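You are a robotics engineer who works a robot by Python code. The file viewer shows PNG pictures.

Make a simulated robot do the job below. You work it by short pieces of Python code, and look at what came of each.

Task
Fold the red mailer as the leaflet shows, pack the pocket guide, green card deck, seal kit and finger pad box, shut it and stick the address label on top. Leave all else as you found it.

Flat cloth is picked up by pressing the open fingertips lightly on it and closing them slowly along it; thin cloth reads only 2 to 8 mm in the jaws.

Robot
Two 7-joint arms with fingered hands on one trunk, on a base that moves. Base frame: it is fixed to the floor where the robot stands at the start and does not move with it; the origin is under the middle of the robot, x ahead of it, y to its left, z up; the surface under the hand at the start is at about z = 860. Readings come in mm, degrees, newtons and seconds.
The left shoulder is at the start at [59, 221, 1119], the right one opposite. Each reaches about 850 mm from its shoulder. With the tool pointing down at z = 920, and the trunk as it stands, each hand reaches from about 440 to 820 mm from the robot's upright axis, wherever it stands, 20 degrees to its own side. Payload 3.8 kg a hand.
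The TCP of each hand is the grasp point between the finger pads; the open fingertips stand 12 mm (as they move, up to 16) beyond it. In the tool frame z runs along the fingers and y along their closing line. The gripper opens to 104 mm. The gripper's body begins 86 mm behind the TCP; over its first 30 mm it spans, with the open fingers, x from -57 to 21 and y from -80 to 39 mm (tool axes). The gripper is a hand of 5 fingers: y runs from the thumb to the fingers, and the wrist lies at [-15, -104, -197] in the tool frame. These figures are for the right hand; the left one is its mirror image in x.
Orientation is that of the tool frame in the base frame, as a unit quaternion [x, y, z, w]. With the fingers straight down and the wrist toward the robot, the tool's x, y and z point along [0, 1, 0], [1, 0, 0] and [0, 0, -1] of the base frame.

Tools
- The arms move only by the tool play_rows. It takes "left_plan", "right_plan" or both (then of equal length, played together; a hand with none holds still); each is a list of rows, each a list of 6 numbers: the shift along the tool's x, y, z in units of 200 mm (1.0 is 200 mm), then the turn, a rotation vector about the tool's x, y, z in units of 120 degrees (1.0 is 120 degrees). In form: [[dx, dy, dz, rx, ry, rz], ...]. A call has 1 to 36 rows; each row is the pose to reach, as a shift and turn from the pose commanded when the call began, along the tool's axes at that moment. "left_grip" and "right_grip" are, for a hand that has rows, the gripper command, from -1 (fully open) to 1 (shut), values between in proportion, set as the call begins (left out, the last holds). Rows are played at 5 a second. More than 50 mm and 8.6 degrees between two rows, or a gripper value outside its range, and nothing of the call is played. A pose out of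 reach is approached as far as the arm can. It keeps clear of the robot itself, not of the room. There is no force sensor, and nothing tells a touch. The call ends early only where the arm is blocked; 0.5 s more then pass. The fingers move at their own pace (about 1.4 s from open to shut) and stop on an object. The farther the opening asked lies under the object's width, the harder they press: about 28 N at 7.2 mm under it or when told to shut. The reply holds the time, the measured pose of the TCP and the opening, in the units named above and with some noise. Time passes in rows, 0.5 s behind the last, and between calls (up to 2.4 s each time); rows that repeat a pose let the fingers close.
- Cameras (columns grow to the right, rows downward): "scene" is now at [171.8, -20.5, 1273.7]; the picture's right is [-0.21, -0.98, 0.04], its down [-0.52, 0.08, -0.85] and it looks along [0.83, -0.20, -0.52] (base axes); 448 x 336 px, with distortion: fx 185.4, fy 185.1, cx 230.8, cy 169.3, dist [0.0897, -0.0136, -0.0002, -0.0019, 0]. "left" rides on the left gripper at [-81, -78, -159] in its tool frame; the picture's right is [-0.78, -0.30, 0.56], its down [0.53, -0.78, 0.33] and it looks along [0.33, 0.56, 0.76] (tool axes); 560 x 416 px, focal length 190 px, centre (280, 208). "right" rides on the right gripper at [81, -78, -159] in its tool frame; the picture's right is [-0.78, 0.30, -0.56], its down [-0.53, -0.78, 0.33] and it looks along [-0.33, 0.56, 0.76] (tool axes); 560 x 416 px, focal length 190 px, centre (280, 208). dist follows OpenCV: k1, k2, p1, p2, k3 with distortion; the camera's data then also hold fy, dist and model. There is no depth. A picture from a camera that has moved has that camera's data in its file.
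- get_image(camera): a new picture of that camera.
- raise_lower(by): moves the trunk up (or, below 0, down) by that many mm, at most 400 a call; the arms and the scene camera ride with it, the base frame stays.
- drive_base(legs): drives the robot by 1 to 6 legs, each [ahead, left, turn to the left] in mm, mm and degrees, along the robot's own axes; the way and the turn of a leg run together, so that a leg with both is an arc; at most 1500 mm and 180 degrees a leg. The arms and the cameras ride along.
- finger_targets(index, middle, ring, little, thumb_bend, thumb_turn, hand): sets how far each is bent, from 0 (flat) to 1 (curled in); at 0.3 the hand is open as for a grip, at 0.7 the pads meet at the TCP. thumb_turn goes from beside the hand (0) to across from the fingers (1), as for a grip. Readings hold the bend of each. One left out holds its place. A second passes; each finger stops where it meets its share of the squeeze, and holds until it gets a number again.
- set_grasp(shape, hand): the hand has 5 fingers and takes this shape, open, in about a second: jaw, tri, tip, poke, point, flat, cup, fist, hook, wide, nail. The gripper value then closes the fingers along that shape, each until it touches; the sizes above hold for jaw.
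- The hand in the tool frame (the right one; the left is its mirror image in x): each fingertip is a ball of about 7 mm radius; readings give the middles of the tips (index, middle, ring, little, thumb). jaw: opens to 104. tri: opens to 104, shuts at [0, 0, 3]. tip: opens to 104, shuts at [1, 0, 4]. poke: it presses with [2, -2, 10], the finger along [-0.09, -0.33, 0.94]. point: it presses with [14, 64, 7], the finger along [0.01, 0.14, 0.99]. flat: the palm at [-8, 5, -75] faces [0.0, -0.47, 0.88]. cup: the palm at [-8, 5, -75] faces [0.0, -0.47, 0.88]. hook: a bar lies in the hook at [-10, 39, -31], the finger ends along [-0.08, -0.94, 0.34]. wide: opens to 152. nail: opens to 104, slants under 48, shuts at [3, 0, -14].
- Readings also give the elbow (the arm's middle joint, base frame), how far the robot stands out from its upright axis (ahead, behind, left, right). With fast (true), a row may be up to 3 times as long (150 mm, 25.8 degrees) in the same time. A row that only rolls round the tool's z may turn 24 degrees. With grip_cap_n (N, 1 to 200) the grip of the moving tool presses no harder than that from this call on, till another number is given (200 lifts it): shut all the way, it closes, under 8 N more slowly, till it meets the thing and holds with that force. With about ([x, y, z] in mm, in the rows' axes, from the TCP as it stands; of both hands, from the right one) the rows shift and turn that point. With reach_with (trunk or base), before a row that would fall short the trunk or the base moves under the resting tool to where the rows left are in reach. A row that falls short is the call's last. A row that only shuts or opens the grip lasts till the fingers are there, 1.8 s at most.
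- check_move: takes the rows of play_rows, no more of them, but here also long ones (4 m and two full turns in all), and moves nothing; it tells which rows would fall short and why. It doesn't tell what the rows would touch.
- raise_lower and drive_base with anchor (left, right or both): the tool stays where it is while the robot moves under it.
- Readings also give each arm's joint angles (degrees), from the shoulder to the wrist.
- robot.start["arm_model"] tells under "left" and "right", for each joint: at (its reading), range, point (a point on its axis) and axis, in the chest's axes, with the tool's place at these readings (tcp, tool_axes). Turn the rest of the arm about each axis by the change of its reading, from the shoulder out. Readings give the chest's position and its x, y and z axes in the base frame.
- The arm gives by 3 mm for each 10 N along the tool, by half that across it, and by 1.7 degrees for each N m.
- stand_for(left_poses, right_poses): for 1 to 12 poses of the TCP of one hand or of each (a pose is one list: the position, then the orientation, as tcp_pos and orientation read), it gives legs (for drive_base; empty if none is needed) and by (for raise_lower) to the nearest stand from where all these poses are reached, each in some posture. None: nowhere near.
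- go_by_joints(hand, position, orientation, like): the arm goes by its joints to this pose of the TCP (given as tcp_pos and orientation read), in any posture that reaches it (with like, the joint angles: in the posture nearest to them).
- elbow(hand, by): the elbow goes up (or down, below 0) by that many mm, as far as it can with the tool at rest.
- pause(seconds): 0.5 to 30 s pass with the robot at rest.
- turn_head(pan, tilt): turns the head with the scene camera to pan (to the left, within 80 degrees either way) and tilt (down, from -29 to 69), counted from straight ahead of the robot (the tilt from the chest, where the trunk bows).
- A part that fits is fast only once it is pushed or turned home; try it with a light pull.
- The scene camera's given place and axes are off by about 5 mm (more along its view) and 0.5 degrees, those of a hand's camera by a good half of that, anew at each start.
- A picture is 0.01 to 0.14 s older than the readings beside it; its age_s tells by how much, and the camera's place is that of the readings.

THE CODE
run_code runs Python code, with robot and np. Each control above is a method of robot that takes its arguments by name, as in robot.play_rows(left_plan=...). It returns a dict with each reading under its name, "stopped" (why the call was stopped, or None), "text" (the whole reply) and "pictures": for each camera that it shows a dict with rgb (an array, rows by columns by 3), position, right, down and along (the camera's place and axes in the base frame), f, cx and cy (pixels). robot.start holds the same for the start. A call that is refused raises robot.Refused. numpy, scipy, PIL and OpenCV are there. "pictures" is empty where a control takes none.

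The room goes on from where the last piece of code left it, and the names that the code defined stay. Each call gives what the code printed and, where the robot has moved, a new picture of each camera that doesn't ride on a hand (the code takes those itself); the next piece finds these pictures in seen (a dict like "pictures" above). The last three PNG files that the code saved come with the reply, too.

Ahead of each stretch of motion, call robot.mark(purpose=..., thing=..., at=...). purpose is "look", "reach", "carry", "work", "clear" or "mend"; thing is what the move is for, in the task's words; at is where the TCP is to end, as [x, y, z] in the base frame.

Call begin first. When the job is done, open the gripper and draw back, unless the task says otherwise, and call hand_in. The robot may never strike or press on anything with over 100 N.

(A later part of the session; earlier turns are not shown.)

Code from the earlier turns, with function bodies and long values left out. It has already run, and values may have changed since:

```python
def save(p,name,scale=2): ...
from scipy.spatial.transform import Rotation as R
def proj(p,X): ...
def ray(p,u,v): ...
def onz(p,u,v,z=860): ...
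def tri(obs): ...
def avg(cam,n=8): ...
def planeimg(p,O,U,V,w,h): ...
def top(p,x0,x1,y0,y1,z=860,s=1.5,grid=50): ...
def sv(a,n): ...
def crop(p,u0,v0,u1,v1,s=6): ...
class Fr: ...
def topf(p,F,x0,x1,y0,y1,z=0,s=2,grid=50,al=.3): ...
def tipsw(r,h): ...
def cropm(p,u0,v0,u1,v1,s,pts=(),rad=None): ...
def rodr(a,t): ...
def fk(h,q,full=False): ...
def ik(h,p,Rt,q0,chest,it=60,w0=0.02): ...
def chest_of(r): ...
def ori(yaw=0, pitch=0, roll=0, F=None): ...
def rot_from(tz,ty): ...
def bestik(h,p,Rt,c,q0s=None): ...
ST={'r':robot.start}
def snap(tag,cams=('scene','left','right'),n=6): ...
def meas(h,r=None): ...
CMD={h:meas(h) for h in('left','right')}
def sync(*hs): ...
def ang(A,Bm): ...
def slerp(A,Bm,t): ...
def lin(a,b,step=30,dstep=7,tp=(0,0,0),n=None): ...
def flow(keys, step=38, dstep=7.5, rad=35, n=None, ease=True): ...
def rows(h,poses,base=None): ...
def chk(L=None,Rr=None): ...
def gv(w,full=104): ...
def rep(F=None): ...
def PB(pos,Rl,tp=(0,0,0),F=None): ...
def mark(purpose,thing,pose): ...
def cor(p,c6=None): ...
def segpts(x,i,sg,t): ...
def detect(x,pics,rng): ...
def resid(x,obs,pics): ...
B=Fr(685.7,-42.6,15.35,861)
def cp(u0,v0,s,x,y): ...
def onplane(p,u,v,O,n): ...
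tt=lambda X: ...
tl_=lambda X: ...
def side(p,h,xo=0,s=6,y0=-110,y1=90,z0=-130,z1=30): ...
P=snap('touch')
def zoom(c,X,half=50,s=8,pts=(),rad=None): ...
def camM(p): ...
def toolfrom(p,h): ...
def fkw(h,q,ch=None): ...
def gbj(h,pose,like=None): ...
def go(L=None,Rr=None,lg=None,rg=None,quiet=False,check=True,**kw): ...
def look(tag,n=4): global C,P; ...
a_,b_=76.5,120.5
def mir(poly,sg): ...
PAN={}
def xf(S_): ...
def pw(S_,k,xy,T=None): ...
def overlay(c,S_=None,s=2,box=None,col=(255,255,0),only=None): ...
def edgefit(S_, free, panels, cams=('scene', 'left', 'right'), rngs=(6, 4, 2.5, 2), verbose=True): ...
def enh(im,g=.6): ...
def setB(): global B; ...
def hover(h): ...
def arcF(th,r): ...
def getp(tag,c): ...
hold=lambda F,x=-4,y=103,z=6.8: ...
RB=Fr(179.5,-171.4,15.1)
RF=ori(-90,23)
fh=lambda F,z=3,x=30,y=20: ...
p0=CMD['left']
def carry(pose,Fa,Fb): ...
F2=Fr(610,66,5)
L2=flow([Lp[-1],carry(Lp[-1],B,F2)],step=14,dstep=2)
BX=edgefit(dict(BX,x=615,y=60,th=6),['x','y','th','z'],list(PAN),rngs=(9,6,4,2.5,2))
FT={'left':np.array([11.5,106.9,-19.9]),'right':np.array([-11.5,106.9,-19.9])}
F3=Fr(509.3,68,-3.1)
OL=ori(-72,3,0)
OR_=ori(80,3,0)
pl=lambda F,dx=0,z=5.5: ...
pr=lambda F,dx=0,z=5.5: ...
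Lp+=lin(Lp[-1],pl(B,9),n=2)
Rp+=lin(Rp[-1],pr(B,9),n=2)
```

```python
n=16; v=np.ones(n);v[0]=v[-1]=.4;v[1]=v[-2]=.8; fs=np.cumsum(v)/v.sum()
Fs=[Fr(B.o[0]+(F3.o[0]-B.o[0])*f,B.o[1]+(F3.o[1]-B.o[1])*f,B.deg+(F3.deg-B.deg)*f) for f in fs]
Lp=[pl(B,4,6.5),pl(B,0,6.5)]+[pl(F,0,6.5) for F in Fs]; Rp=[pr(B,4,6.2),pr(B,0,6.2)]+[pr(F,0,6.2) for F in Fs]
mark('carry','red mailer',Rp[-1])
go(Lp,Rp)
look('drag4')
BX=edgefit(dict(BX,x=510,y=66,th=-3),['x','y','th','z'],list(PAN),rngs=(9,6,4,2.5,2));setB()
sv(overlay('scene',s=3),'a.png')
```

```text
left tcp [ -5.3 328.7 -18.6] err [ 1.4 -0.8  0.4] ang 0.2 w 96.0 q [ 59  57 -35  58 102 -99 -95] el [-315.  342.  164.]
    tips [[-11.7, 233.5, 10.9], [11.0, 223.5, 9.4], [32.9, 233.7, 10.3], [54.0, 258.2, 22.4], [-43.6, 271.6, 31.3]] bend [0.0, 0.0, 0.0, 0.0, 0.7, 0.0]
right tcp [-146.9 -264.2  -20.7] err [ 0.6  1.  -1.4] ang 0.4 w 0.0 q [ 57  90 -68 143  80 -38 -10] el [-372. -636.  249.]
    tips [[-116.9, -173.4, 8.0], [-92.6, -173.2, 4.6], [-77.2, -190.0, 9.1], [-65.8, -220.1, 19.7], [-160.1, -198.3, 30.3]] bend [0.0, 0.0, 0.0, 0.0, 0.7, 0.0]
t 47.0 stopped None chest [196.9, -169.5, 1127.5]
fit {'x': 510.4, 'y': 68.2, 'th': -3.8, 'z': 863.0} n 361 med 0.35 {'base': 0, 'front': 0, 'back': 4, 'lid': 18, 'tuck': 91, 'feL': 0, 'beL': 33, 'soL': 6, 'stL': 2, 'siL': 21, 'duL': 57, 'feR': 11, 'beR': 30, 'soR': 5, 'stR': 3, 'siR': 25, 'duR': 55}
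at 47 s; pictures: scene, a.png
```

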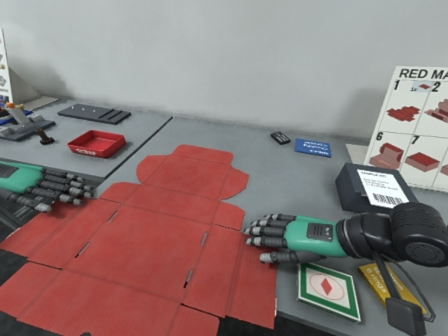

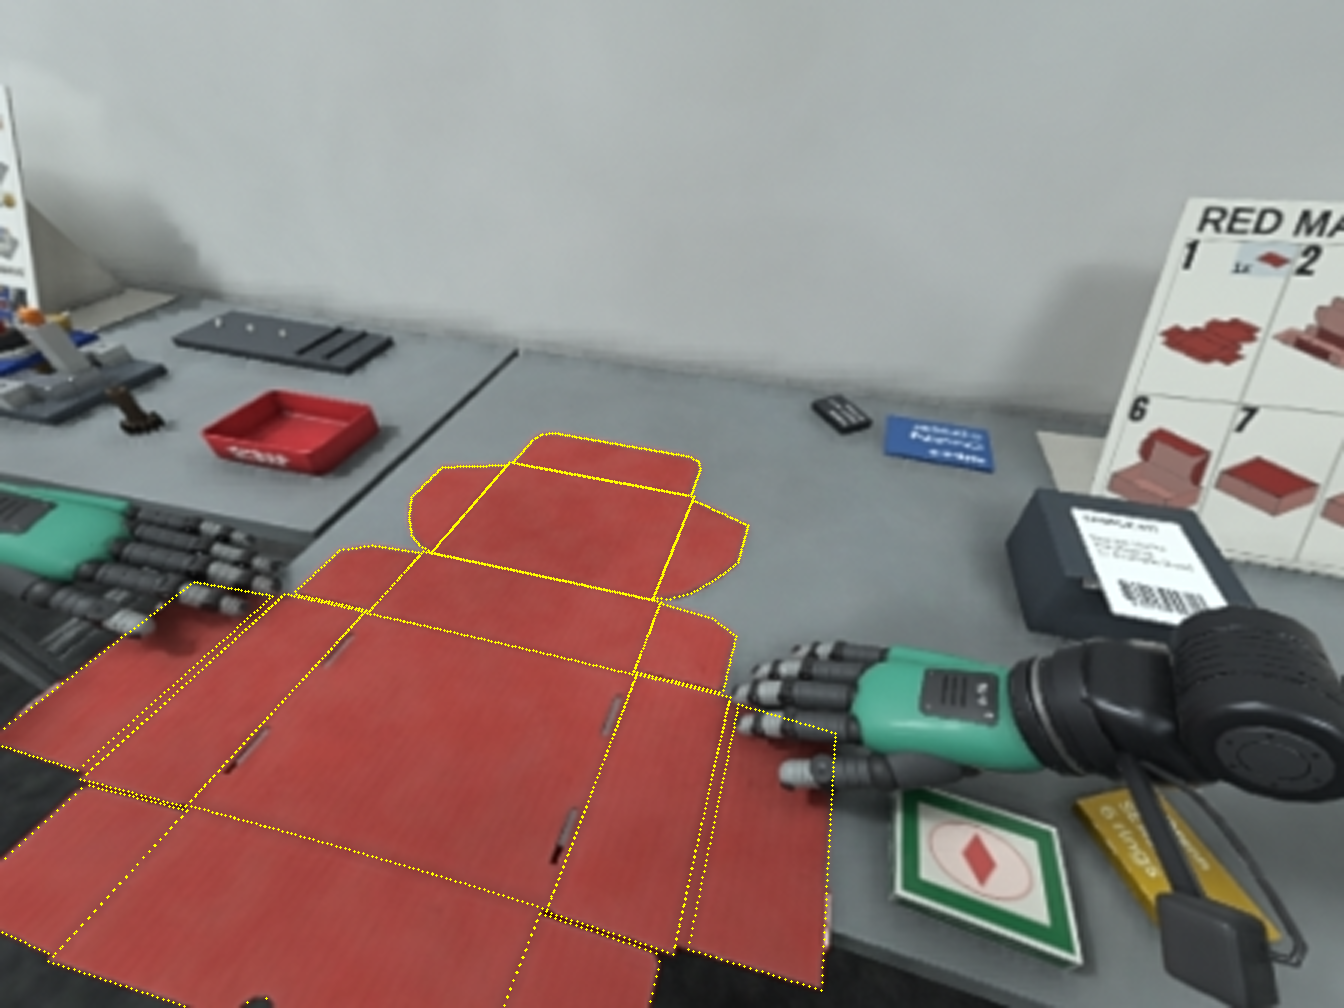

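```python
up=lambda h,dz:(CMD[h][0]+[0,0,dz],CMD[h][1])
Lp=flow([CMD['left'],up('left',30),PB((460,120,75),ori(-85,5,10),FT['left'],RB)],rad=25,n=9)
Rp=flow([CMD['right'],up('right',30),PB((590,-215,85),ori(65,8),FT['right'],RB)],rad=25,n=9)
mark('reach','red mailer back wall',Rp[-1])
go(Lp,Rp)
def drive_to(x,y,th,**kw):
    x0,y0,h0=ST['r']['robot x, y, heading']; dth=th-h0
    d=R.from_euler('z',-(h0+dth/2),degrees=True).apply([x-x0,y-y0,0]); t=np.radians(dth)
    k=1 if abs(t)<1e-4 else np.sin(t/2)/(t/2)
    r=robot.drive_base(legs=[[float(d[0]/k),float(d[1]/k),float(dth)]],**kw); ST['r']=r
    print(r['robot x, y, heading'],r['stopped']); return r
X=B.w([-505,0,0])
drive_to(X[0],X[1],-3.5)
def settle_sync(hs=('left','right')):
    for h in hs:
        pp,Rm=toolfrom(robot.get_image(camera=h)['pictures'][h],h); p2,R2=meas(h)
        CMD[h]=((pp+p2)/2,slerp(Rm,R2,.5)); print(h,'cam-read',pp-p2)
settle_sync();rep()
look('stand2')
BX=edgefit(BX,['x','y','th','z','front'],list(PAN));setB()
sv(overlay('scene',s=3),'a.png')
```

```text
left tcp [32.5 92.9 43.4] err [-0.  -1.1 -0.8] ang 0.4 w 96.0 q [ 41  76 -30 117 109 -64 -60] el [-360.  251.  201.]
    tips [[55.6, 0.4, 73.5], [81.3, 0.5, 73.1], [96.6, 16.5, 80.7], [104.0, 46.2, 95.3], [9.2, 23.8, 87.1]] bend [0.0, 0.0, 0.0, 0.0, 0.7, 0.0]
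right tcp [ 291.7 -375.9   49.2] err [ 0.8 -1.1 -1.2] ang 0.2 w 96.3 q [ 72  70 -59  89 117 -66 -56] el [   7. -671.  215.]
    tips [[289.6, -283.6, 87.6], [313.5, -274.6, 83.1], [333.5, -285.9, 86.8], [353.9, -311.5, 95.5], [257.5, -322.1, 104.6]] bend [0.01, 0.0, 0.0, 0.0, 0.7, 0.0]
t 49.5 stopped None chest [198.7, -169.5, 1125.7]
[5.9, 96.0, -3.4] None
left cam-read [ 0.9  0.9 -0.9]
right cam-read [ 2.3 -0.5 -0.3]
left tcp [-61.6 225.   43.6] err [-0.4 -0.5  0.4] ang 0.1 w 96.0 q [ 40  76 -30 117 109 -64 -60] el [-380.  497.  199.]
    tips [[-69.0, 130.0, 73.9], [-44.6, 122.0, 73.5], [-25.0, 132.4, 81.1], [-8.6, 158.2, 95.7], [-105.6, 166.9, 87.4]] bend [0.0, 0.0, 0.0, 0.0, 0.7, 0.0]
right tcp [  35.4 -300.9   50.1] err [-1.2  0.2  0.1] ang 0.0 w 96.3 q [ 72  70 -59  89 116 -66 -56] el [-327. -491.  215.]
    tips [[62.6, -212.6, 88.3], [88.1, -211.6, 83.8], [103.5, -228.7, 87.5], [114.7, -259.3, 96.4], [20.0, -238.9, 105.2]] bend [0.01, 0.0, 0.0, 0.0, 0.7, 0.0]
t 52.4 stopped None chest [28.6, 98.0, 1127.3]
fit {'x': 510.4, 'y': 67.9, 'th': -3.8, 'z': 861.9, 'front': 1.0} n 370 med 0.18 {'base': 0, 'front': 24, 'back': 3, 'lid': 10, 'tuck': 65, 'feL': 0, 'beL': 36, 'soL': 3, 'stL': 2, 'siL': 24, 'duL': 40, 'feR': 18, 'beR': 30, 'soR': 6, 'stR': 1, 'siR': 73, 'duR': 35}
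at 52 s; pictures: scene, a.png
```

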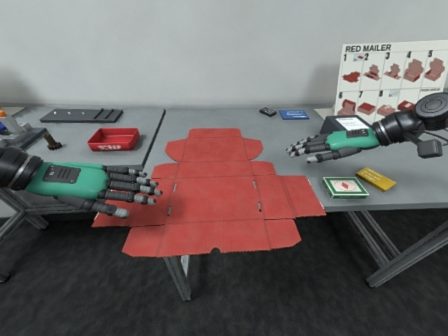

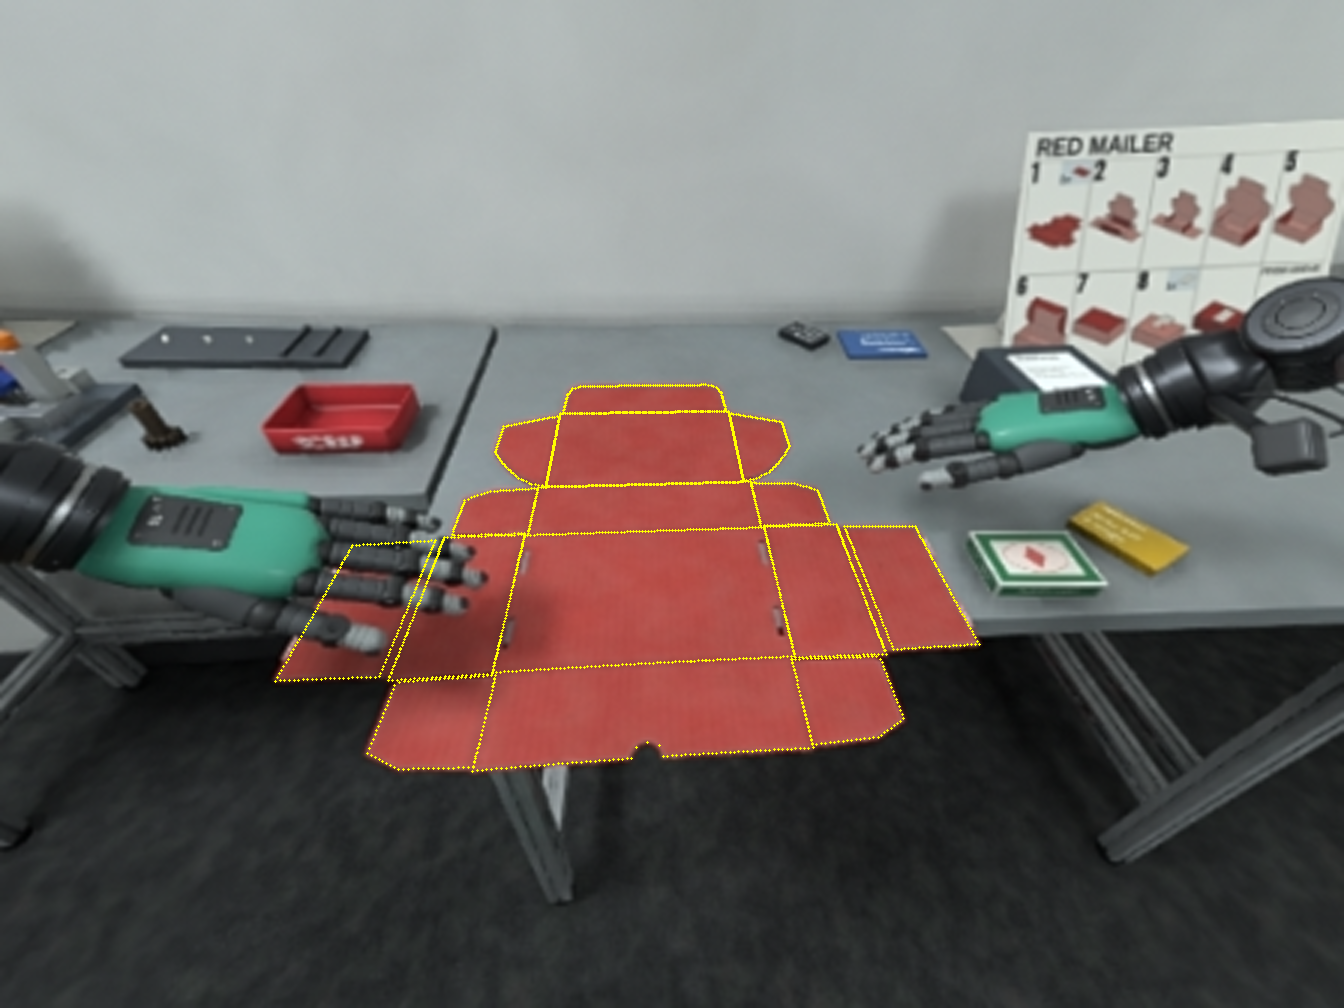

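```python
XE=-48.
def tilt(pose,al,F=None):
    F=F or B; M=F.R@R.from_euler('y',-al,degrees=True).as_matrix()@F.R.T; O=F.w([XE,0,0]); return (O+M@(pose[0]-O),M@pose[1])
p0=PB((-72,60,8.5),ori(-90,5,0),FT['left'])
Lp=flow([CMD['left'],(p0[0]+[0,0,22],p0[1]),(p0[0]+[0,0,4],p0[1])],step=25,rad=12,n=8)+[p0]+[tilt(p0,a) for a in (2,5,8,11,13,14)]
OS=ori(70,16)
Rp=flow([CMD['right'],PB((212,-225,30),OS,FT['right'])],n=13)
mark('work','red mailer back wall',Lp[-1])
go(Lp,Rp)
look('seesaw')
BX=edgefit(dict(BX,ry=-14,z=862+48*np.sin(np.radians(14)),back=-5,front=0),['x','y','th','z','ry','back','lid'],list(PAN),rngs=(9,6,4,2.5,2))
sv(overlay('scene',s=3),'a.png');sv(overlay('right'),'b.png')
```

```text
Traceback (most recent call last):
  File "code36", line 10, in <module>
    go(Lp,Rp)
    ~~^^^^^^^
  File "code19", line 8, in go
    if 'every row is in reach' not in t: raise RuntimeError('not played: '+t)
                                         ^^^^^^^^^^^^^^^^^^^^^^^^^^^^^^^^^^^^
RuntimeError: not played: right hand would fall short: row 13, 14, 15 (row 13: the arm is stretched; short by 8.0 mm and 0.0 degrees; the last pose is in reach with the trunk moved by -150.0 mm; with reach_with the robot looks for a place from which the rows are in reach)
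left fingertips at the last pose, as now bent (base frame): [[418.0, 145.0, 862.0], [441.0, 133.0, 862.0], [462.0, 140.0, 872.0], [481.0, 162.0, 887.0], [389.0, 188.0, 873.0]]
right fingertips at the last pose, as now bent (base frame): [[681.0, -172.0, 892.0], [706.0, -171.0, 890.0], [722.0, -188.0, 892.0], [733.0, -220.0, 897.0], [638.0, -201.0, 903.0]]
at 52 s; pictures: scene
```

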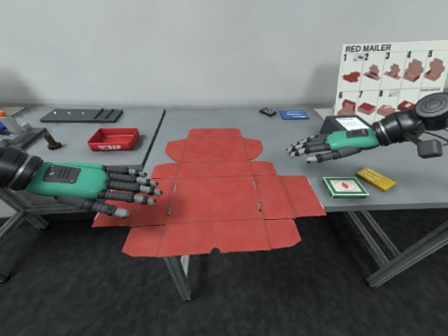

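```python
mark('reach','red mailer back wall',(CMD['right'][0]+B.d([60,0,0]),None))
ST['r']=robot.finger_targets(hand='right',thumb_bend=0,thumb_turn=0)
X=B.w([-445,0,0]); drive_to(X[0],X[1],-3.6)
settle_sync();rep();print(ST['r']['right_fingertips'])
look('stand3')
BX=edgefit(BX,['x','y','th','z','front'],list(PAN));setB()
save(P['scene'],'a.png',3)
```

```text
[67.0, 98.8, -3.7] None
left cam-read [-0.   0.6  0.3]
right cam-read [ 0.5  1.2 -1.1]
left tcp [  0.8 229.1  42.2] err [ 0.  -0.3 -0.2] ang 0.1 w 96.0 q [ 40  76 -30 117 109 -64 -60] el [-322.  504.  202.]
    tips [[-6.9, 134.2, 72.6], [17.4, 126.1, 72.2], [37.0, 136.4, 79.8], [53.6, 162.2, 94.3], [-43.4, 171.3, 86.1]] bend [0.0, 0.0, 0.0, 0.0, 0.7, 0.0]
right tcp [  95.4 -297.9   49.3] err [-0.2 -0.6  0.5] ang 0.1 w 168.1 q [ 72  70 -59  89 116 -66 -56] el [-268. -486.  213.]
    tips [[122.9, -209.7, 87.3], [148.4, -208.8, 82.8], [163.7, -225.9, 86.6], [174.9, -256.6, 95.4], [-26.4, -306.5, 132.3]] bend [0.01, 0.0, 0.0, 0.0, 0.0, 0.01]
t 55.3 stopped None chest [88.9, 97.1, 1125.5]
[[12.0, 95.9, -25.4], [-10.8, 106.7, -19.4], [-31.8, 98.2, -24.4], [-54.8, 76.4, -36.3], [107.1, -47.2, -90.0]]
fit {'x': 510.0, 'y': 68.8, 'th': -4.0, 'z': 862.4, 'front': 0.5} n 371 med 0.26 {'base': 0, 'front': 3, 'back': 2, 'lid': 9, 'tuck': 58, 'feL': 0, 'beL': 29, 'soL': 3, 'stL': 0, 'siL': 24, 'duL': 41, 'feR': 18, 'beR': 41, 'soR': 12, 'stR': 1, 'siR': 78, 'duR': 52}
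at 55 s; pictures: scene, a.png
```

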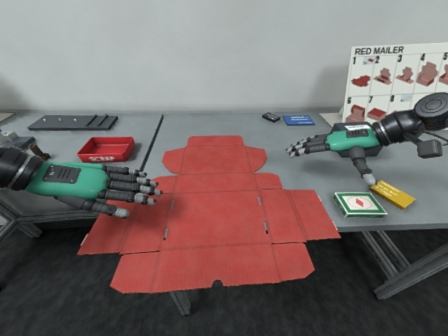

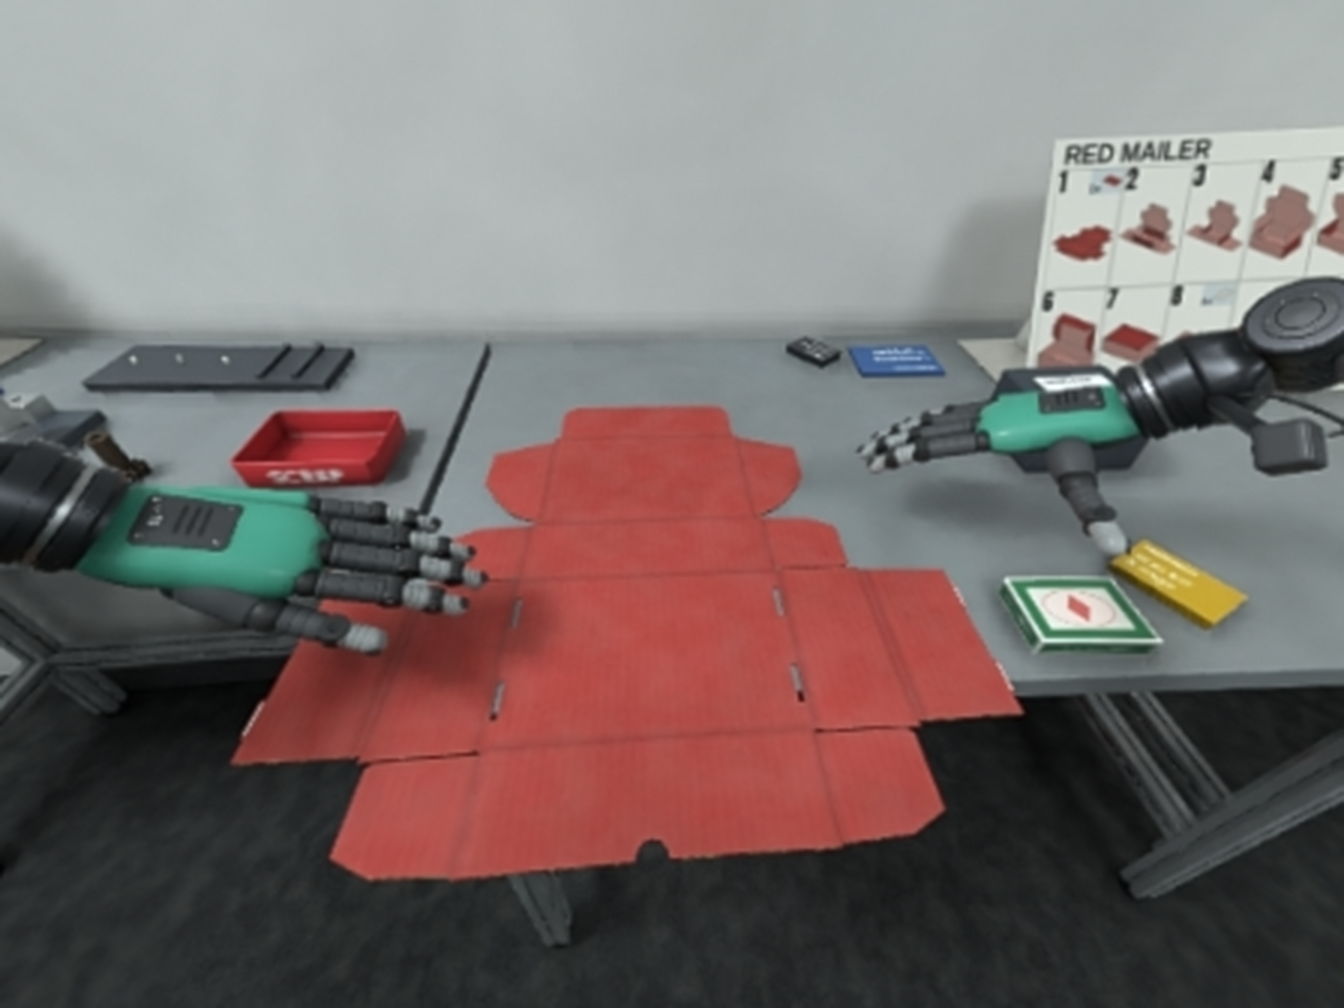

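```python
p0=PB((-72,60,8.5),ori(-90,5,0),FT['left'])
Lp=flow([CMD['left'],(p0[0]+[0,0,25],p0[1]),(p0[0]+[0,0,4],p0[1])],step=25,rad=12,n=8)+[p0]+[tilt(p0,a) for a in (2,5,9,13,16,18,19)]
OS=ori(80,20)
Rp=flow([CMD['right'],PB((200,-210,62),OS,FT['right'])],n=10)
mark('work','red mailer back wall',Lp[-1])
go(Lp,Rp)
look('seesaw')
al=np.radians(19);X=B.w([XE-XE*np.cos(al),0,2-XE*np.sin(al)])
S1=edgefit(dict(BX,ry=-19,x=X[0],y=X[1],z=X[2],back=-5,front=0),['x','y','th','z','ry','back','lid'],list(PAN),rngs=(9,6,4,2.5,2))
sv(overlay('scene',S1,s=3),'a.png');sv(overlay('right',S1),'b.png')
```

```text
left tcp [-75.8 163.5 -29.1] err [-0.9 -1.3  2. ] ang 0.7 w 0.1 q [ 24  86 -36 136  97 -37 -63] el [-353.  513.  227.]
    tips [[-97.4, 70.1, -1.3], [-75.4, 60.2, 2.9], [-55.8, 68.0, 13.3], [-39.2, 92.1, 30.4], [-132.2, 111.1, 7.0]] bend [0.0, 0.0, 0.0, 0.0, 0.7, 0.0]
right tcp [ 170.5 -301.1    7.3] err [-1.9 -0.9  0.6] ang 0.3 w 168.1 q [ 76  43 -56  41 123 -86 -90] el [-167. -400.  179.]
    tips [[173.1, -219.1, 64.2], [197.7, -211.1, 62.4], [216.7, -224.4, 64.1], [234.9, -252.7, 67.8], [51.6, -356.2, 75.4]] bend [0.01, 0.0, 0.0, 0.0, 0.0, 0.01]
t 58.9 stopped None chest [87.6, 97.7, 1125.9]
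fit {'x': 508.4, 'y': 68.1, 'th': -3.8, 'z': 872.9, 'ry': -10.9, 'back': -2.5, 'lid': 10.1} n 259 med 0.25 {'base': 5, 'front': 15, 'back': 2, 'lid': 24, 'tuck': 4, 'feL': 7, 'beL': 30, 'soL': 4, 'stL': 1, 'siL': 58, 'duL': 15, 'feR': 8, 'beR': 19, 'soR': 2, 'stR': 1, 'siR': 49, 'duR': 15}
at 59 s; pictures: scene, a.png, b.png
```

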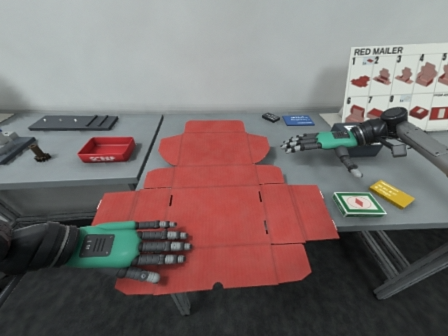

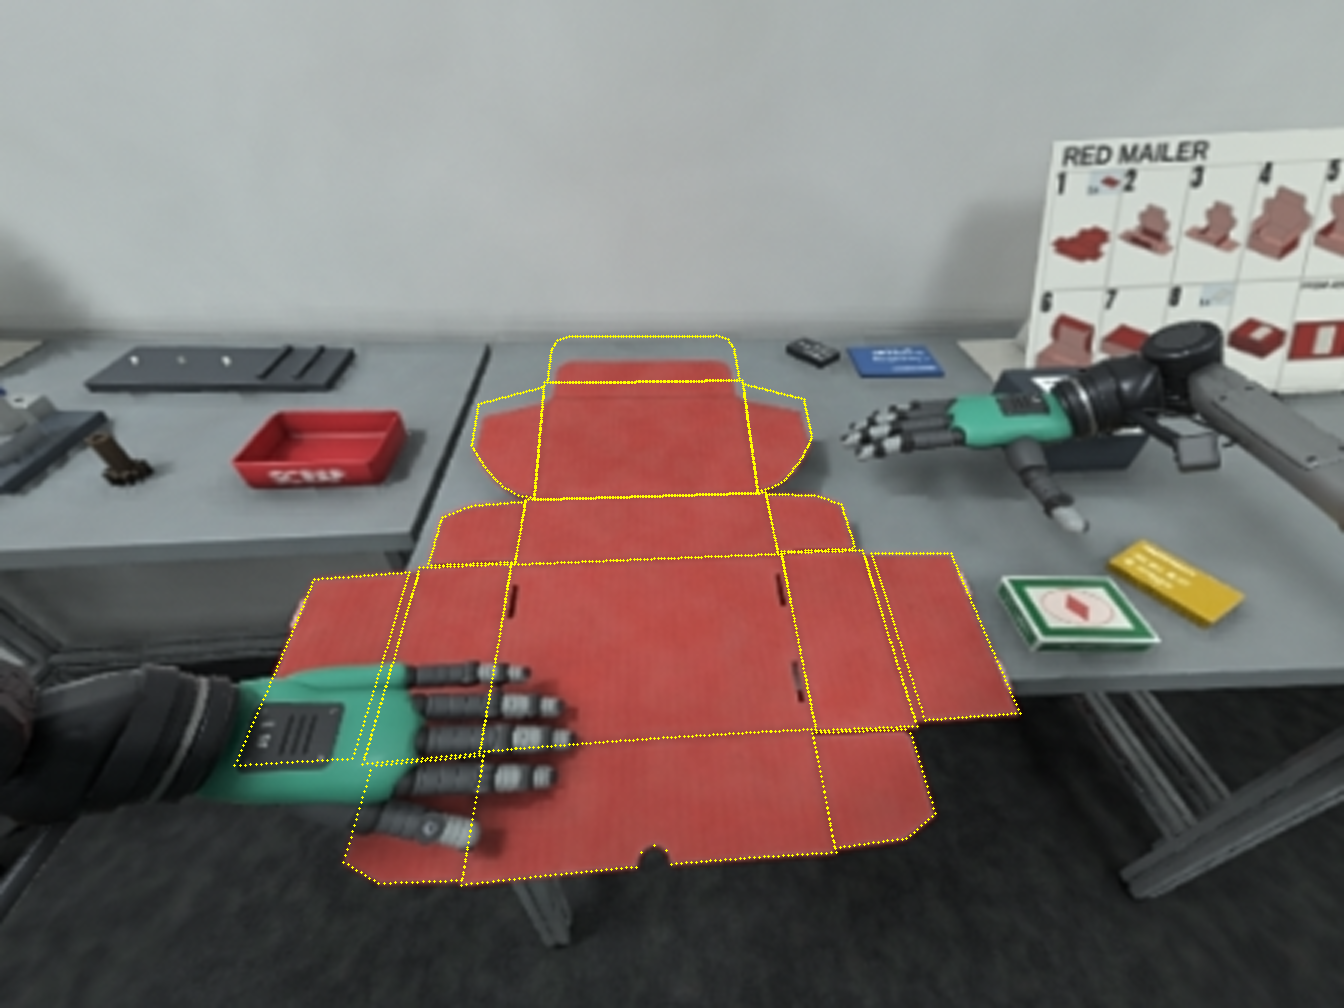

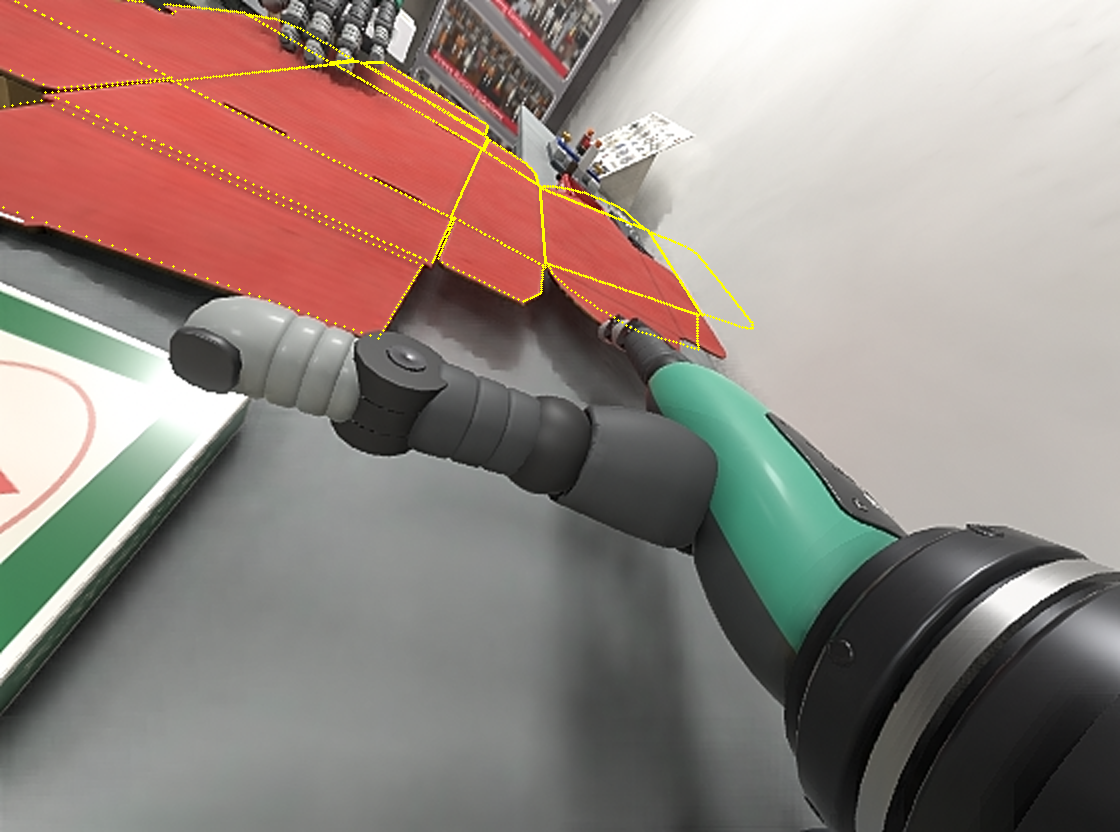

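```python
S1=edgefit(dict(S1,lid=-1,back=-2),['x','y','th','z','ry','back','lid'],list(PAN),rngs=(6,4,2.5,2))
Lp=lin(CMD['left'],(CMD['left'][0]-[0,0,4],CMD['left'][1]),n=3)
go(Lp,None)
look('seesaw2')
S1=edgefit(dict(S1,ry=-19,z=S1['z']+7,x=S1['x']-2),['x','y','th','z','ry','back','lid'],list(PAN),rngs=(9,6,4,2.5,2))
print(B.l(pw(S1,'duR',PAN['duR'][3])), B.l(pw(S1,'beR',PAN['beR'][3])))
sv(overlay('scene',S1,s=3),'a.png');sv(overlay('right',S1),'b.png')
```

```text
fit {'x': 508.5, 'y': 68.2, 'th': -3.8, 'z': 872.9, 'ry': -10.9, 'back': -2.2, 'lid': -0.2} n 321 med 0.21 {'base': 5, 'front': 15, 'back': 2, 'lid': 8, 'tuck': 62, 'feL': 7, 'beL': 30, 'soL': 3, 'stL': 1, 'siL': 58, 'duL': 31, 'feR': 8, 'beR': 19, 'soR': 2, 'stR': 1, 'siR': 48, 'duR': 21}
left tcp [-76.6 163.1 -33.3] err [-1.7 -1.6  1.8] ang 0.9 w 96.2 q [ 24  85 -36 135  97 -37 -64] el [-353.  509.  227.]
    tips [[-98.5, 69.9, -5.4], [-76.0, 58.8, -0.9], [-56.9, 67.6, 9.3], [-40.2, 91.7, 26.4], [-133.1, 110.9, 2.8]] bend [0.0, 0.0, 0.0, 0.0, 0.7, 0.0]
right tcp [ 170.5 -300.6    7.4] err [-2.  -0.4  0.7] ang 0.4 w 168.1 q [ 76  43 -56  41 123 -86 -90] el [-167. -400.  179.]
    tips [[173.0, -218.6, 64.3], [197.6, -210.6, 62.5], [216.5, -223.9, 64.3], [234.8, -252.2, 68.0], [51.5, -355.7, 75.3]] bend [0.01, 0.0, 0.0, 0.0, 0.0, 0.01]
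t 60.1 stopped None chest [87.5, 98.1, 1125.9]
fit {'x': 508.6, 'y': 68.5, 'th': -3.7, 'z': 876.3, 'ry': -15.6, 'back': -2.7, 'lid': 0.9} n 357 med 0.29 {'base': 2, 'front': 26, 'back': 5, 'lid': 13, 'tuck': 62, 'feL': 2, 'beL': 23, 'soL': 5, 'stL': 1, 'siL': 57, 'duL': 33, 'feR': 10, 'beR': 21, 'soR': 2, 'stR': 0, 'siR': 44, 'duR': 51}
[[ 147.4 -109.1   54.1]
 [ 151.3 -124.6   55. ]
 [ 162.1 -140.5   57.7]
 [ 183.5 -158.4   62.9]
 [ 209.9 -174.3   69.3]
 [ 262.3 -174.    82.2]
 [ 284.8 -108.4   87.8]] [[  75.3 -117.4   37.5]
 [  76.1 -186.9   37.6]
 [  78.6 -189.7   38.2]
 [ 128.3 -189.5   49.6]
 [ 140.8 -165.6   52.5]
 [ 143.8 -117.1   53.2]]
at 60 s; pictures: scene, a.png, b.png
```

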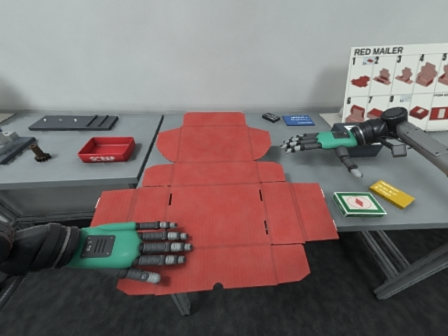

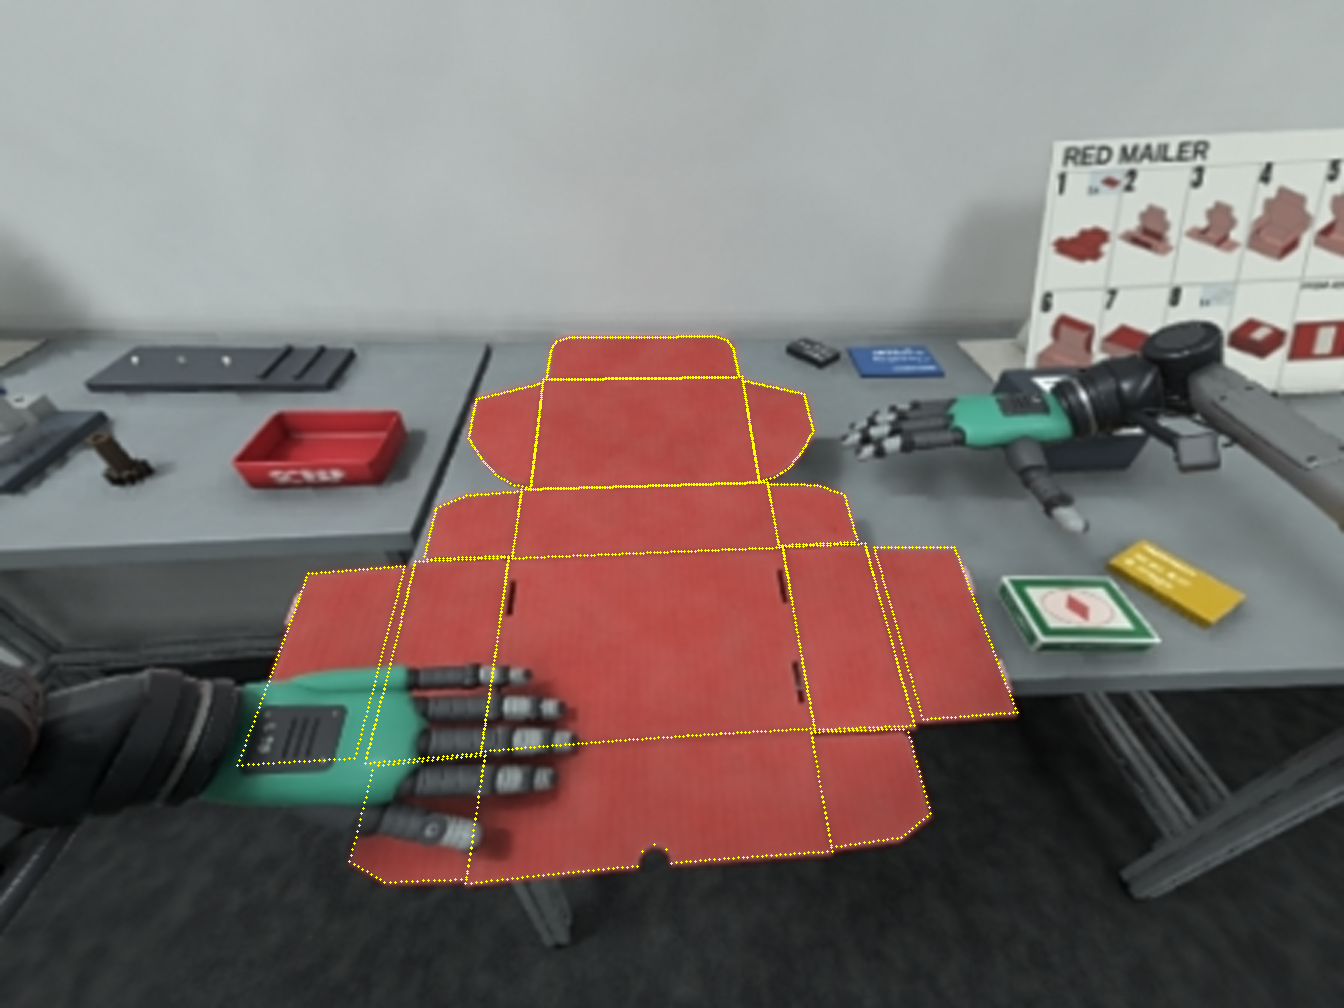

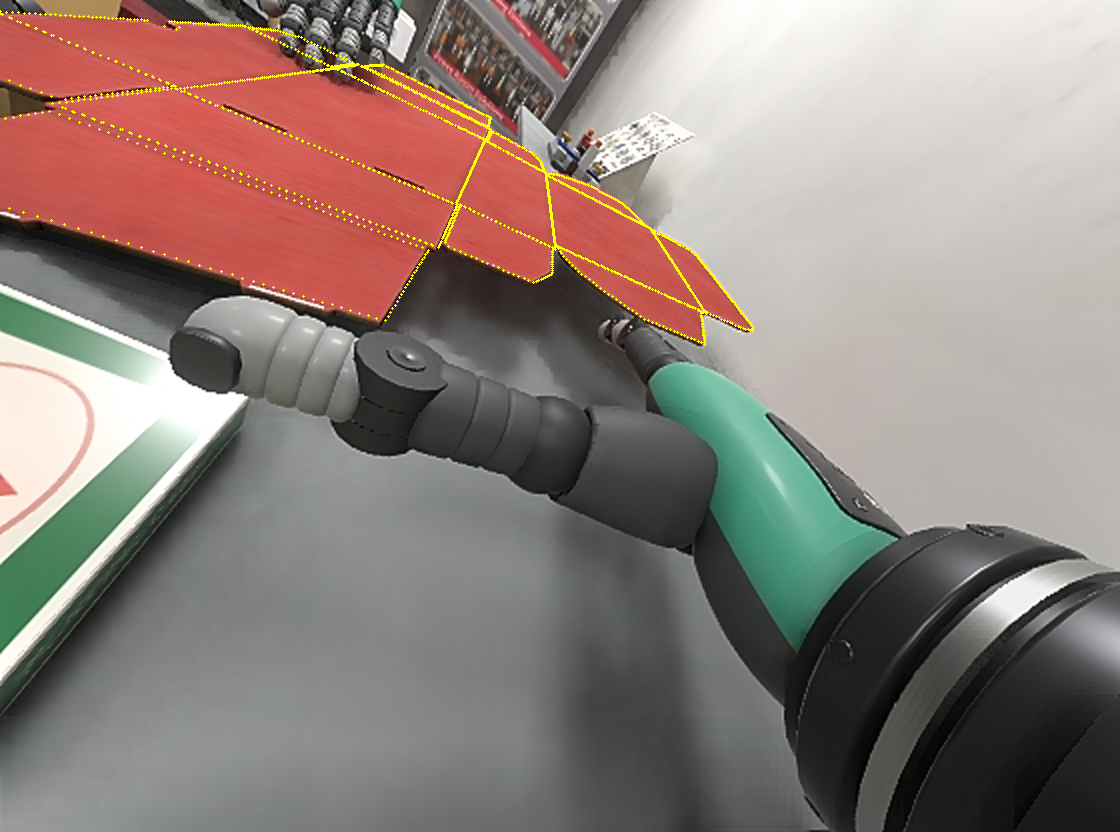

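```python
OS=ori(80,18)
Rp=flow([CMD['right'],PB((200,-180,38),OS,FT['right']),PB((203,-108,37),OS,FT['right'])],step=25,rad=20)
mark('reach','red mailer back wall',Rp[-1])
go(None,Rp)
OH=ori(-60,12)
Lp=flow([CMD['left'],PB((-66,58,32),ori(-86,6,12),FT['left']),PB((-5,5,55),ori(-66,10,4),FT['left']),PB((20,-15,40),OH,FT['left'])],step=22,rad=18)
Lp+=lin(Lp[-1],PB((20,-15,10),OH,FT['left']),8)+[PB((20,-15,z),OH,FT['left']) for z in(5.5,2.5)]
mark('work','red mailer back wall',Lp[-1])
go(Lp,None)
look('back1')
S1=edgefit(dict(BX,back=22,front=0),['x','y','th','z','ry','back','lid','duR'],list(PAN),rngs=(9,6,4,2.5,2))
sv(overlay('scene',S1,s=3),'a.png');sv(overlay('right',S1),'b.png')
```

```text
left tcp [-76.5 162.6 -33.4] err [-1.7 -2.1  1.7] ang 0.8 w 0.2 q [ 24  85 -36 135  96 -37 -63] el [-352.  509.  225.]
    tips [[-98.8, 70.1, -5.0], [-75.4, 59.0, -1.8], [-56.7, 67.0, 8.9], [-40.1, 91.1, 26.1], [-133.0, 110.2, 2.4]] bend [0.0, 0.0, 0.0, 0.0, 0.7, 0.0]
right tcp [ 175.9 -200.1  -10.9] err [ 0.8 -0.   4.1] ang 0.2 w 168.1 q [ 73  41 -59  56 120 -72 -80] el [-168. -392.  165.]
    tips [[178.6, -116.1, 43.2], [203.2, -108.2, 40.9], [222.2, -121.4, 43.0], [240.5, -149.4, 47.5], [57.6, -253.1, 59.7]] bend [0.01, 0.0, 0.0, 0.0, 0.0, 0.01]
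t 61.9 stopped None chest [86.7, 98.9, 1126.3]
left tcp [-41.1  65.  -33. ] err [-0.9 -1.3  6.2] ang 1.9 w 96.3 q [ 31  58 -42 132  60 -46  -5] el [-305.  461.  110.]
    tips [[-7.4, -18.0, 15.5], [18.6, -16.3, 15.9], [32.4, 3.4, 18.3], [37.6, 35.9, 21.3], [-55.2, 5.5, 26.1]] bend [0.0, 0.0, 0.0, 0.0, 0.7, 0.0]
right tcp [ 175.6 -200.3  -14. ] err [ 0.5 -0.3  1. ] ang 0.3 w 167.7 q [ 73  41 -60  56 120 -72 -80] el [-168. -392.  165.]
    tips [[178.8, -116.7, 38.3], [202.8, -108.3, 37.6], [221.8, -121.5, 39.8], [240.1, -149.6, 44.4], [57.1, -253.2, 56.5]] bend [0.02, 0.0, 0.0, 0.0, 0.0, 0.01]
t 65.2 stopped None chest [86.9, 99.0, 1126.3]
fit {'x': 509.3, 'y': 67.8, 'th': -3.6, 'z': 867.7, 'ry': -7.1, 'back': 14.0, 'lid': 1.2, 'duR': 19.6} n 362 med 0.19 {'base': 1, 'front': 2, 'back': 4, 'lid': 13, 'tuck': 92, 'feL': 0, 'beL': 28, 'soL': 6, 'stL': 1, 'siL': 26, 'duL': 37, 'feR': 11, 'beR': 30, 'soR': 5, 'stR': 1, 'siR': 59, 'duR': 46}
at 65 s; pictures: scene, a.png, b.png
```

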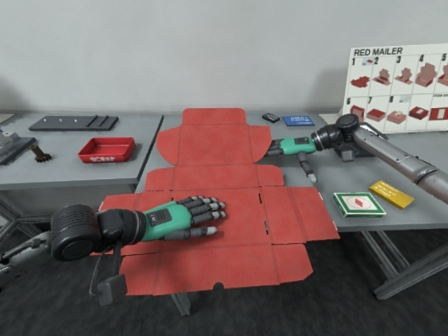

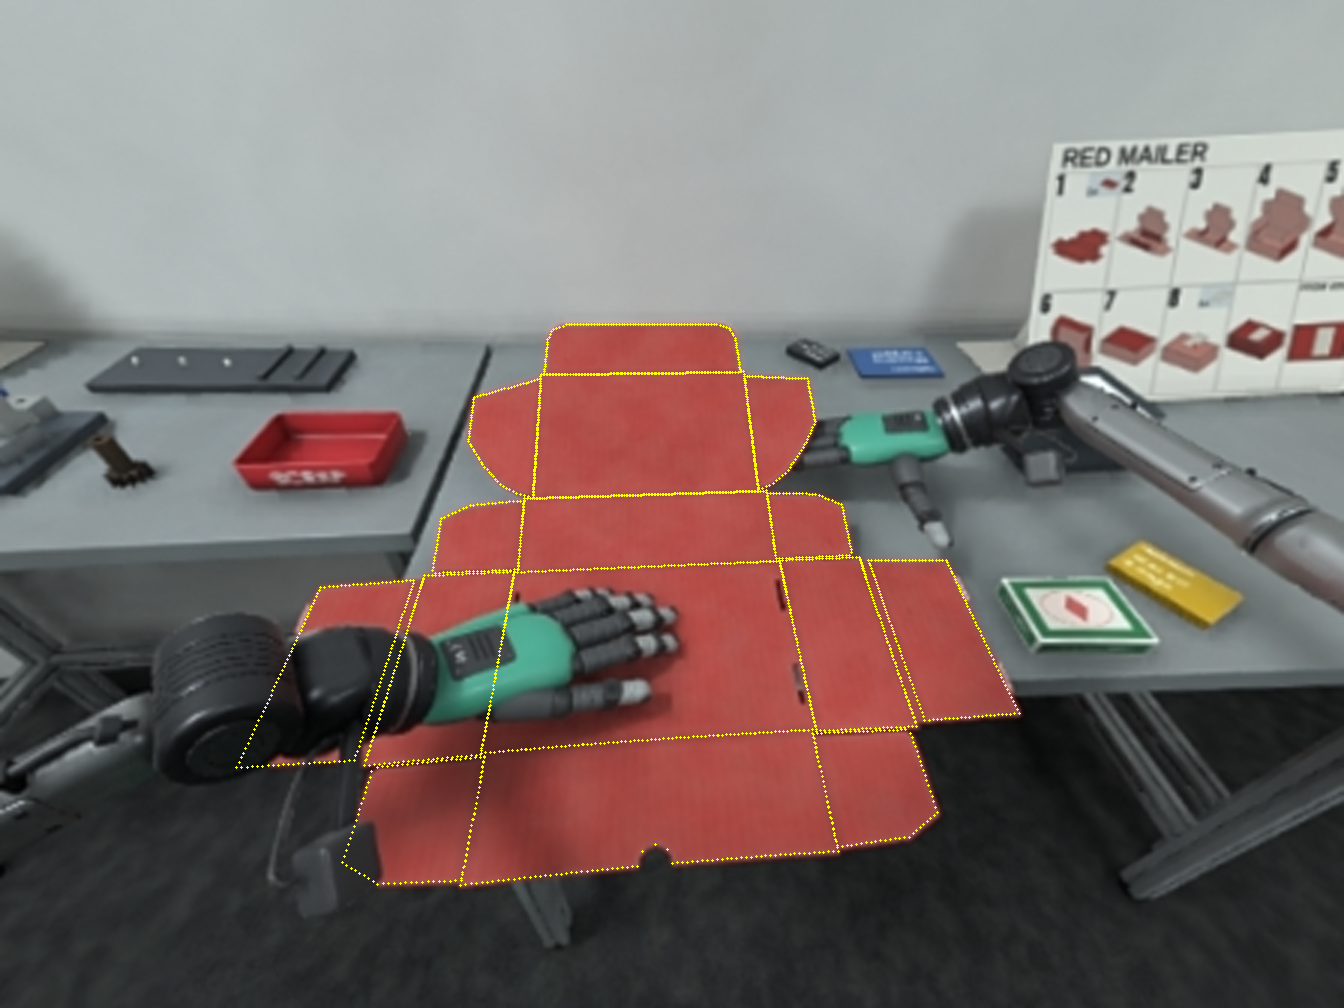

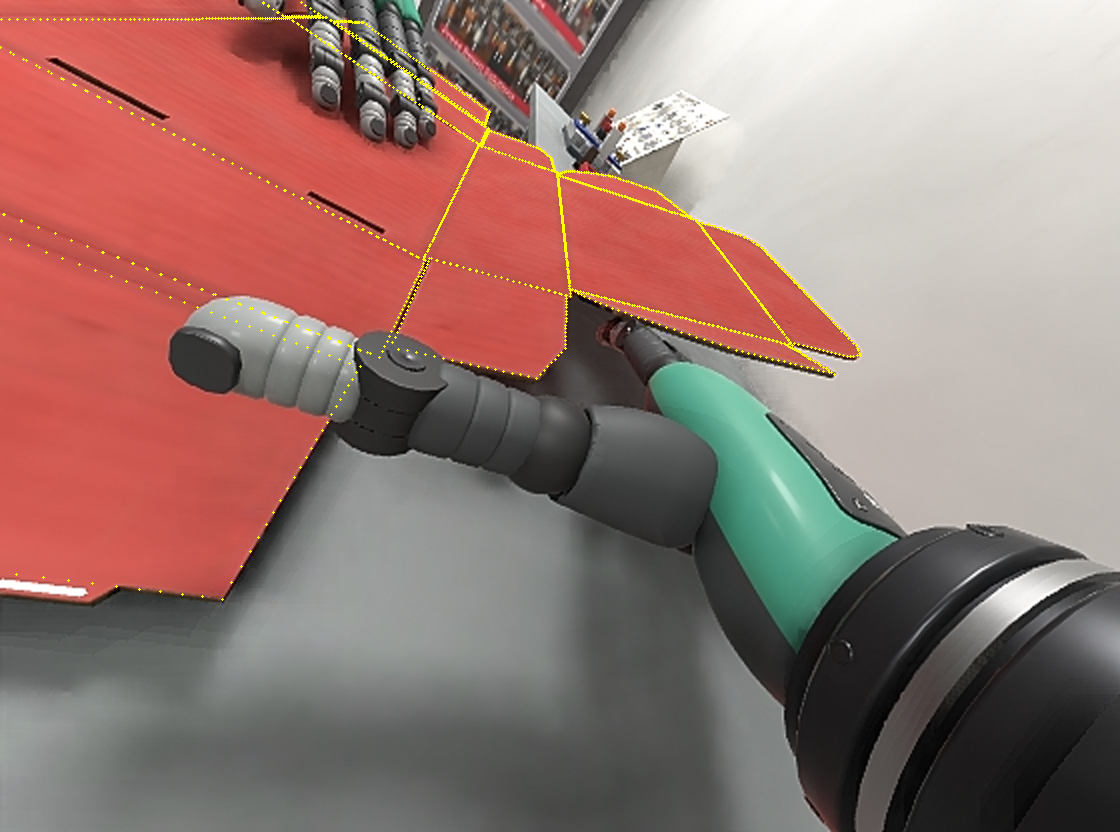

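```python
IT={'right':np.array([11.2,96.9,-25.1]),'left':np.array([-11.2,96.9,-25.1])}
print(B.l(CMD['right'][0]+CMD['right'][1]@IT['right']))
def arcB(phi,r=109): return (a_+r*np.cos(np.radians(phi)),-116,2+r*np.sin(np.radians(phi)))
def oB(phi):
    f=np.clip((phi-19)/45,0,1); return ori(80+12*f,18+17*f,20*np.clip((phi-25)/50,0,1))
phis=[19,20,23,27,32,38,44,50,56,62,68,74,79,83,85]
Rp=[PB(arcB(p),oB(p),IT['right']) for p in phis]
Lp=[PB((20,-15,z),OH,FT['left']) for z in(0,-2,-3.5)]
mark('work','red mailer back wall',Rp[-1])
go(Lp,Rp)
look('back2')
S1=edgefit(dict(BX,back=85,front=0,duR=10,ry=-2,z=864),['x','y','th','z','ry','back','lid','duR'],list(PAN),rngs=(12,9,6,4,2.5,2))
sv(overlay('scene',S1,s=3),'a.png');sv(overlay('right',S1),'b.png');sv(overlay('left',S1),'c.png')
```

```text
[ 178.7 -115.    38.9]
left tcp [-40.9  62.1 -38.4] err [-0.7 -4.2  6.8] ang 2.5 w 96.3 q [ 30  58 -43 131  59 -45  -6] el [-308.  458.  110.]
    tips [[-8.3, -19.9, 9.9], [17.4, -18.3, 6.8], [30.7, 2.2, 7.6], [37.3, 33.2, 16.7], [-55.6, 3.0, 20.9]] bend [0.0, 0.0, 0.0, 0.0, 0.7, 0.0]
right tcp [  90.3 -179.6   34.7] err [ 0.1 -0.1  2.2] ang 0.3 w 168.9 q [  72   35  -56   45  135 -102  -81] el [-150. -366.  160.]
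    tips [[88.0, -116.6, 108.6], [104.6, -100.2, 107.9], [126.2, -105.1, 101.1], [152.4, -124.0, 91.3], [23.6, -290.0, 106.6]] bend [0.02, 0.0, 0.0, 0.0, 0.0, 0.01]
t 68.8 stopped None chest [86.4, 98.8, 1126.6]
fit {'x': 504.2, 'y': 68.8, 'th': -4.3, 'z': 863.0, 'ry': 0.7, 'back': 84.0, 'lid': 3.6, 'duR': 9.9} n 302 med 0.32 {'base': 3, 'front': 8, 'back': 13, 'lid': 13, 'tuck': 48, 'feL': 10, 'beL': 14, 'soL': 3, 'stL': 1, 'siL': 21, 'duL': 15, 'feR': 13, 'beR': 24, 'soR': 4, 'stR': 1, 'siR': 64, 'duR': 47}
at 69 s; pictures: scene, a.png, b.png, c.png
```

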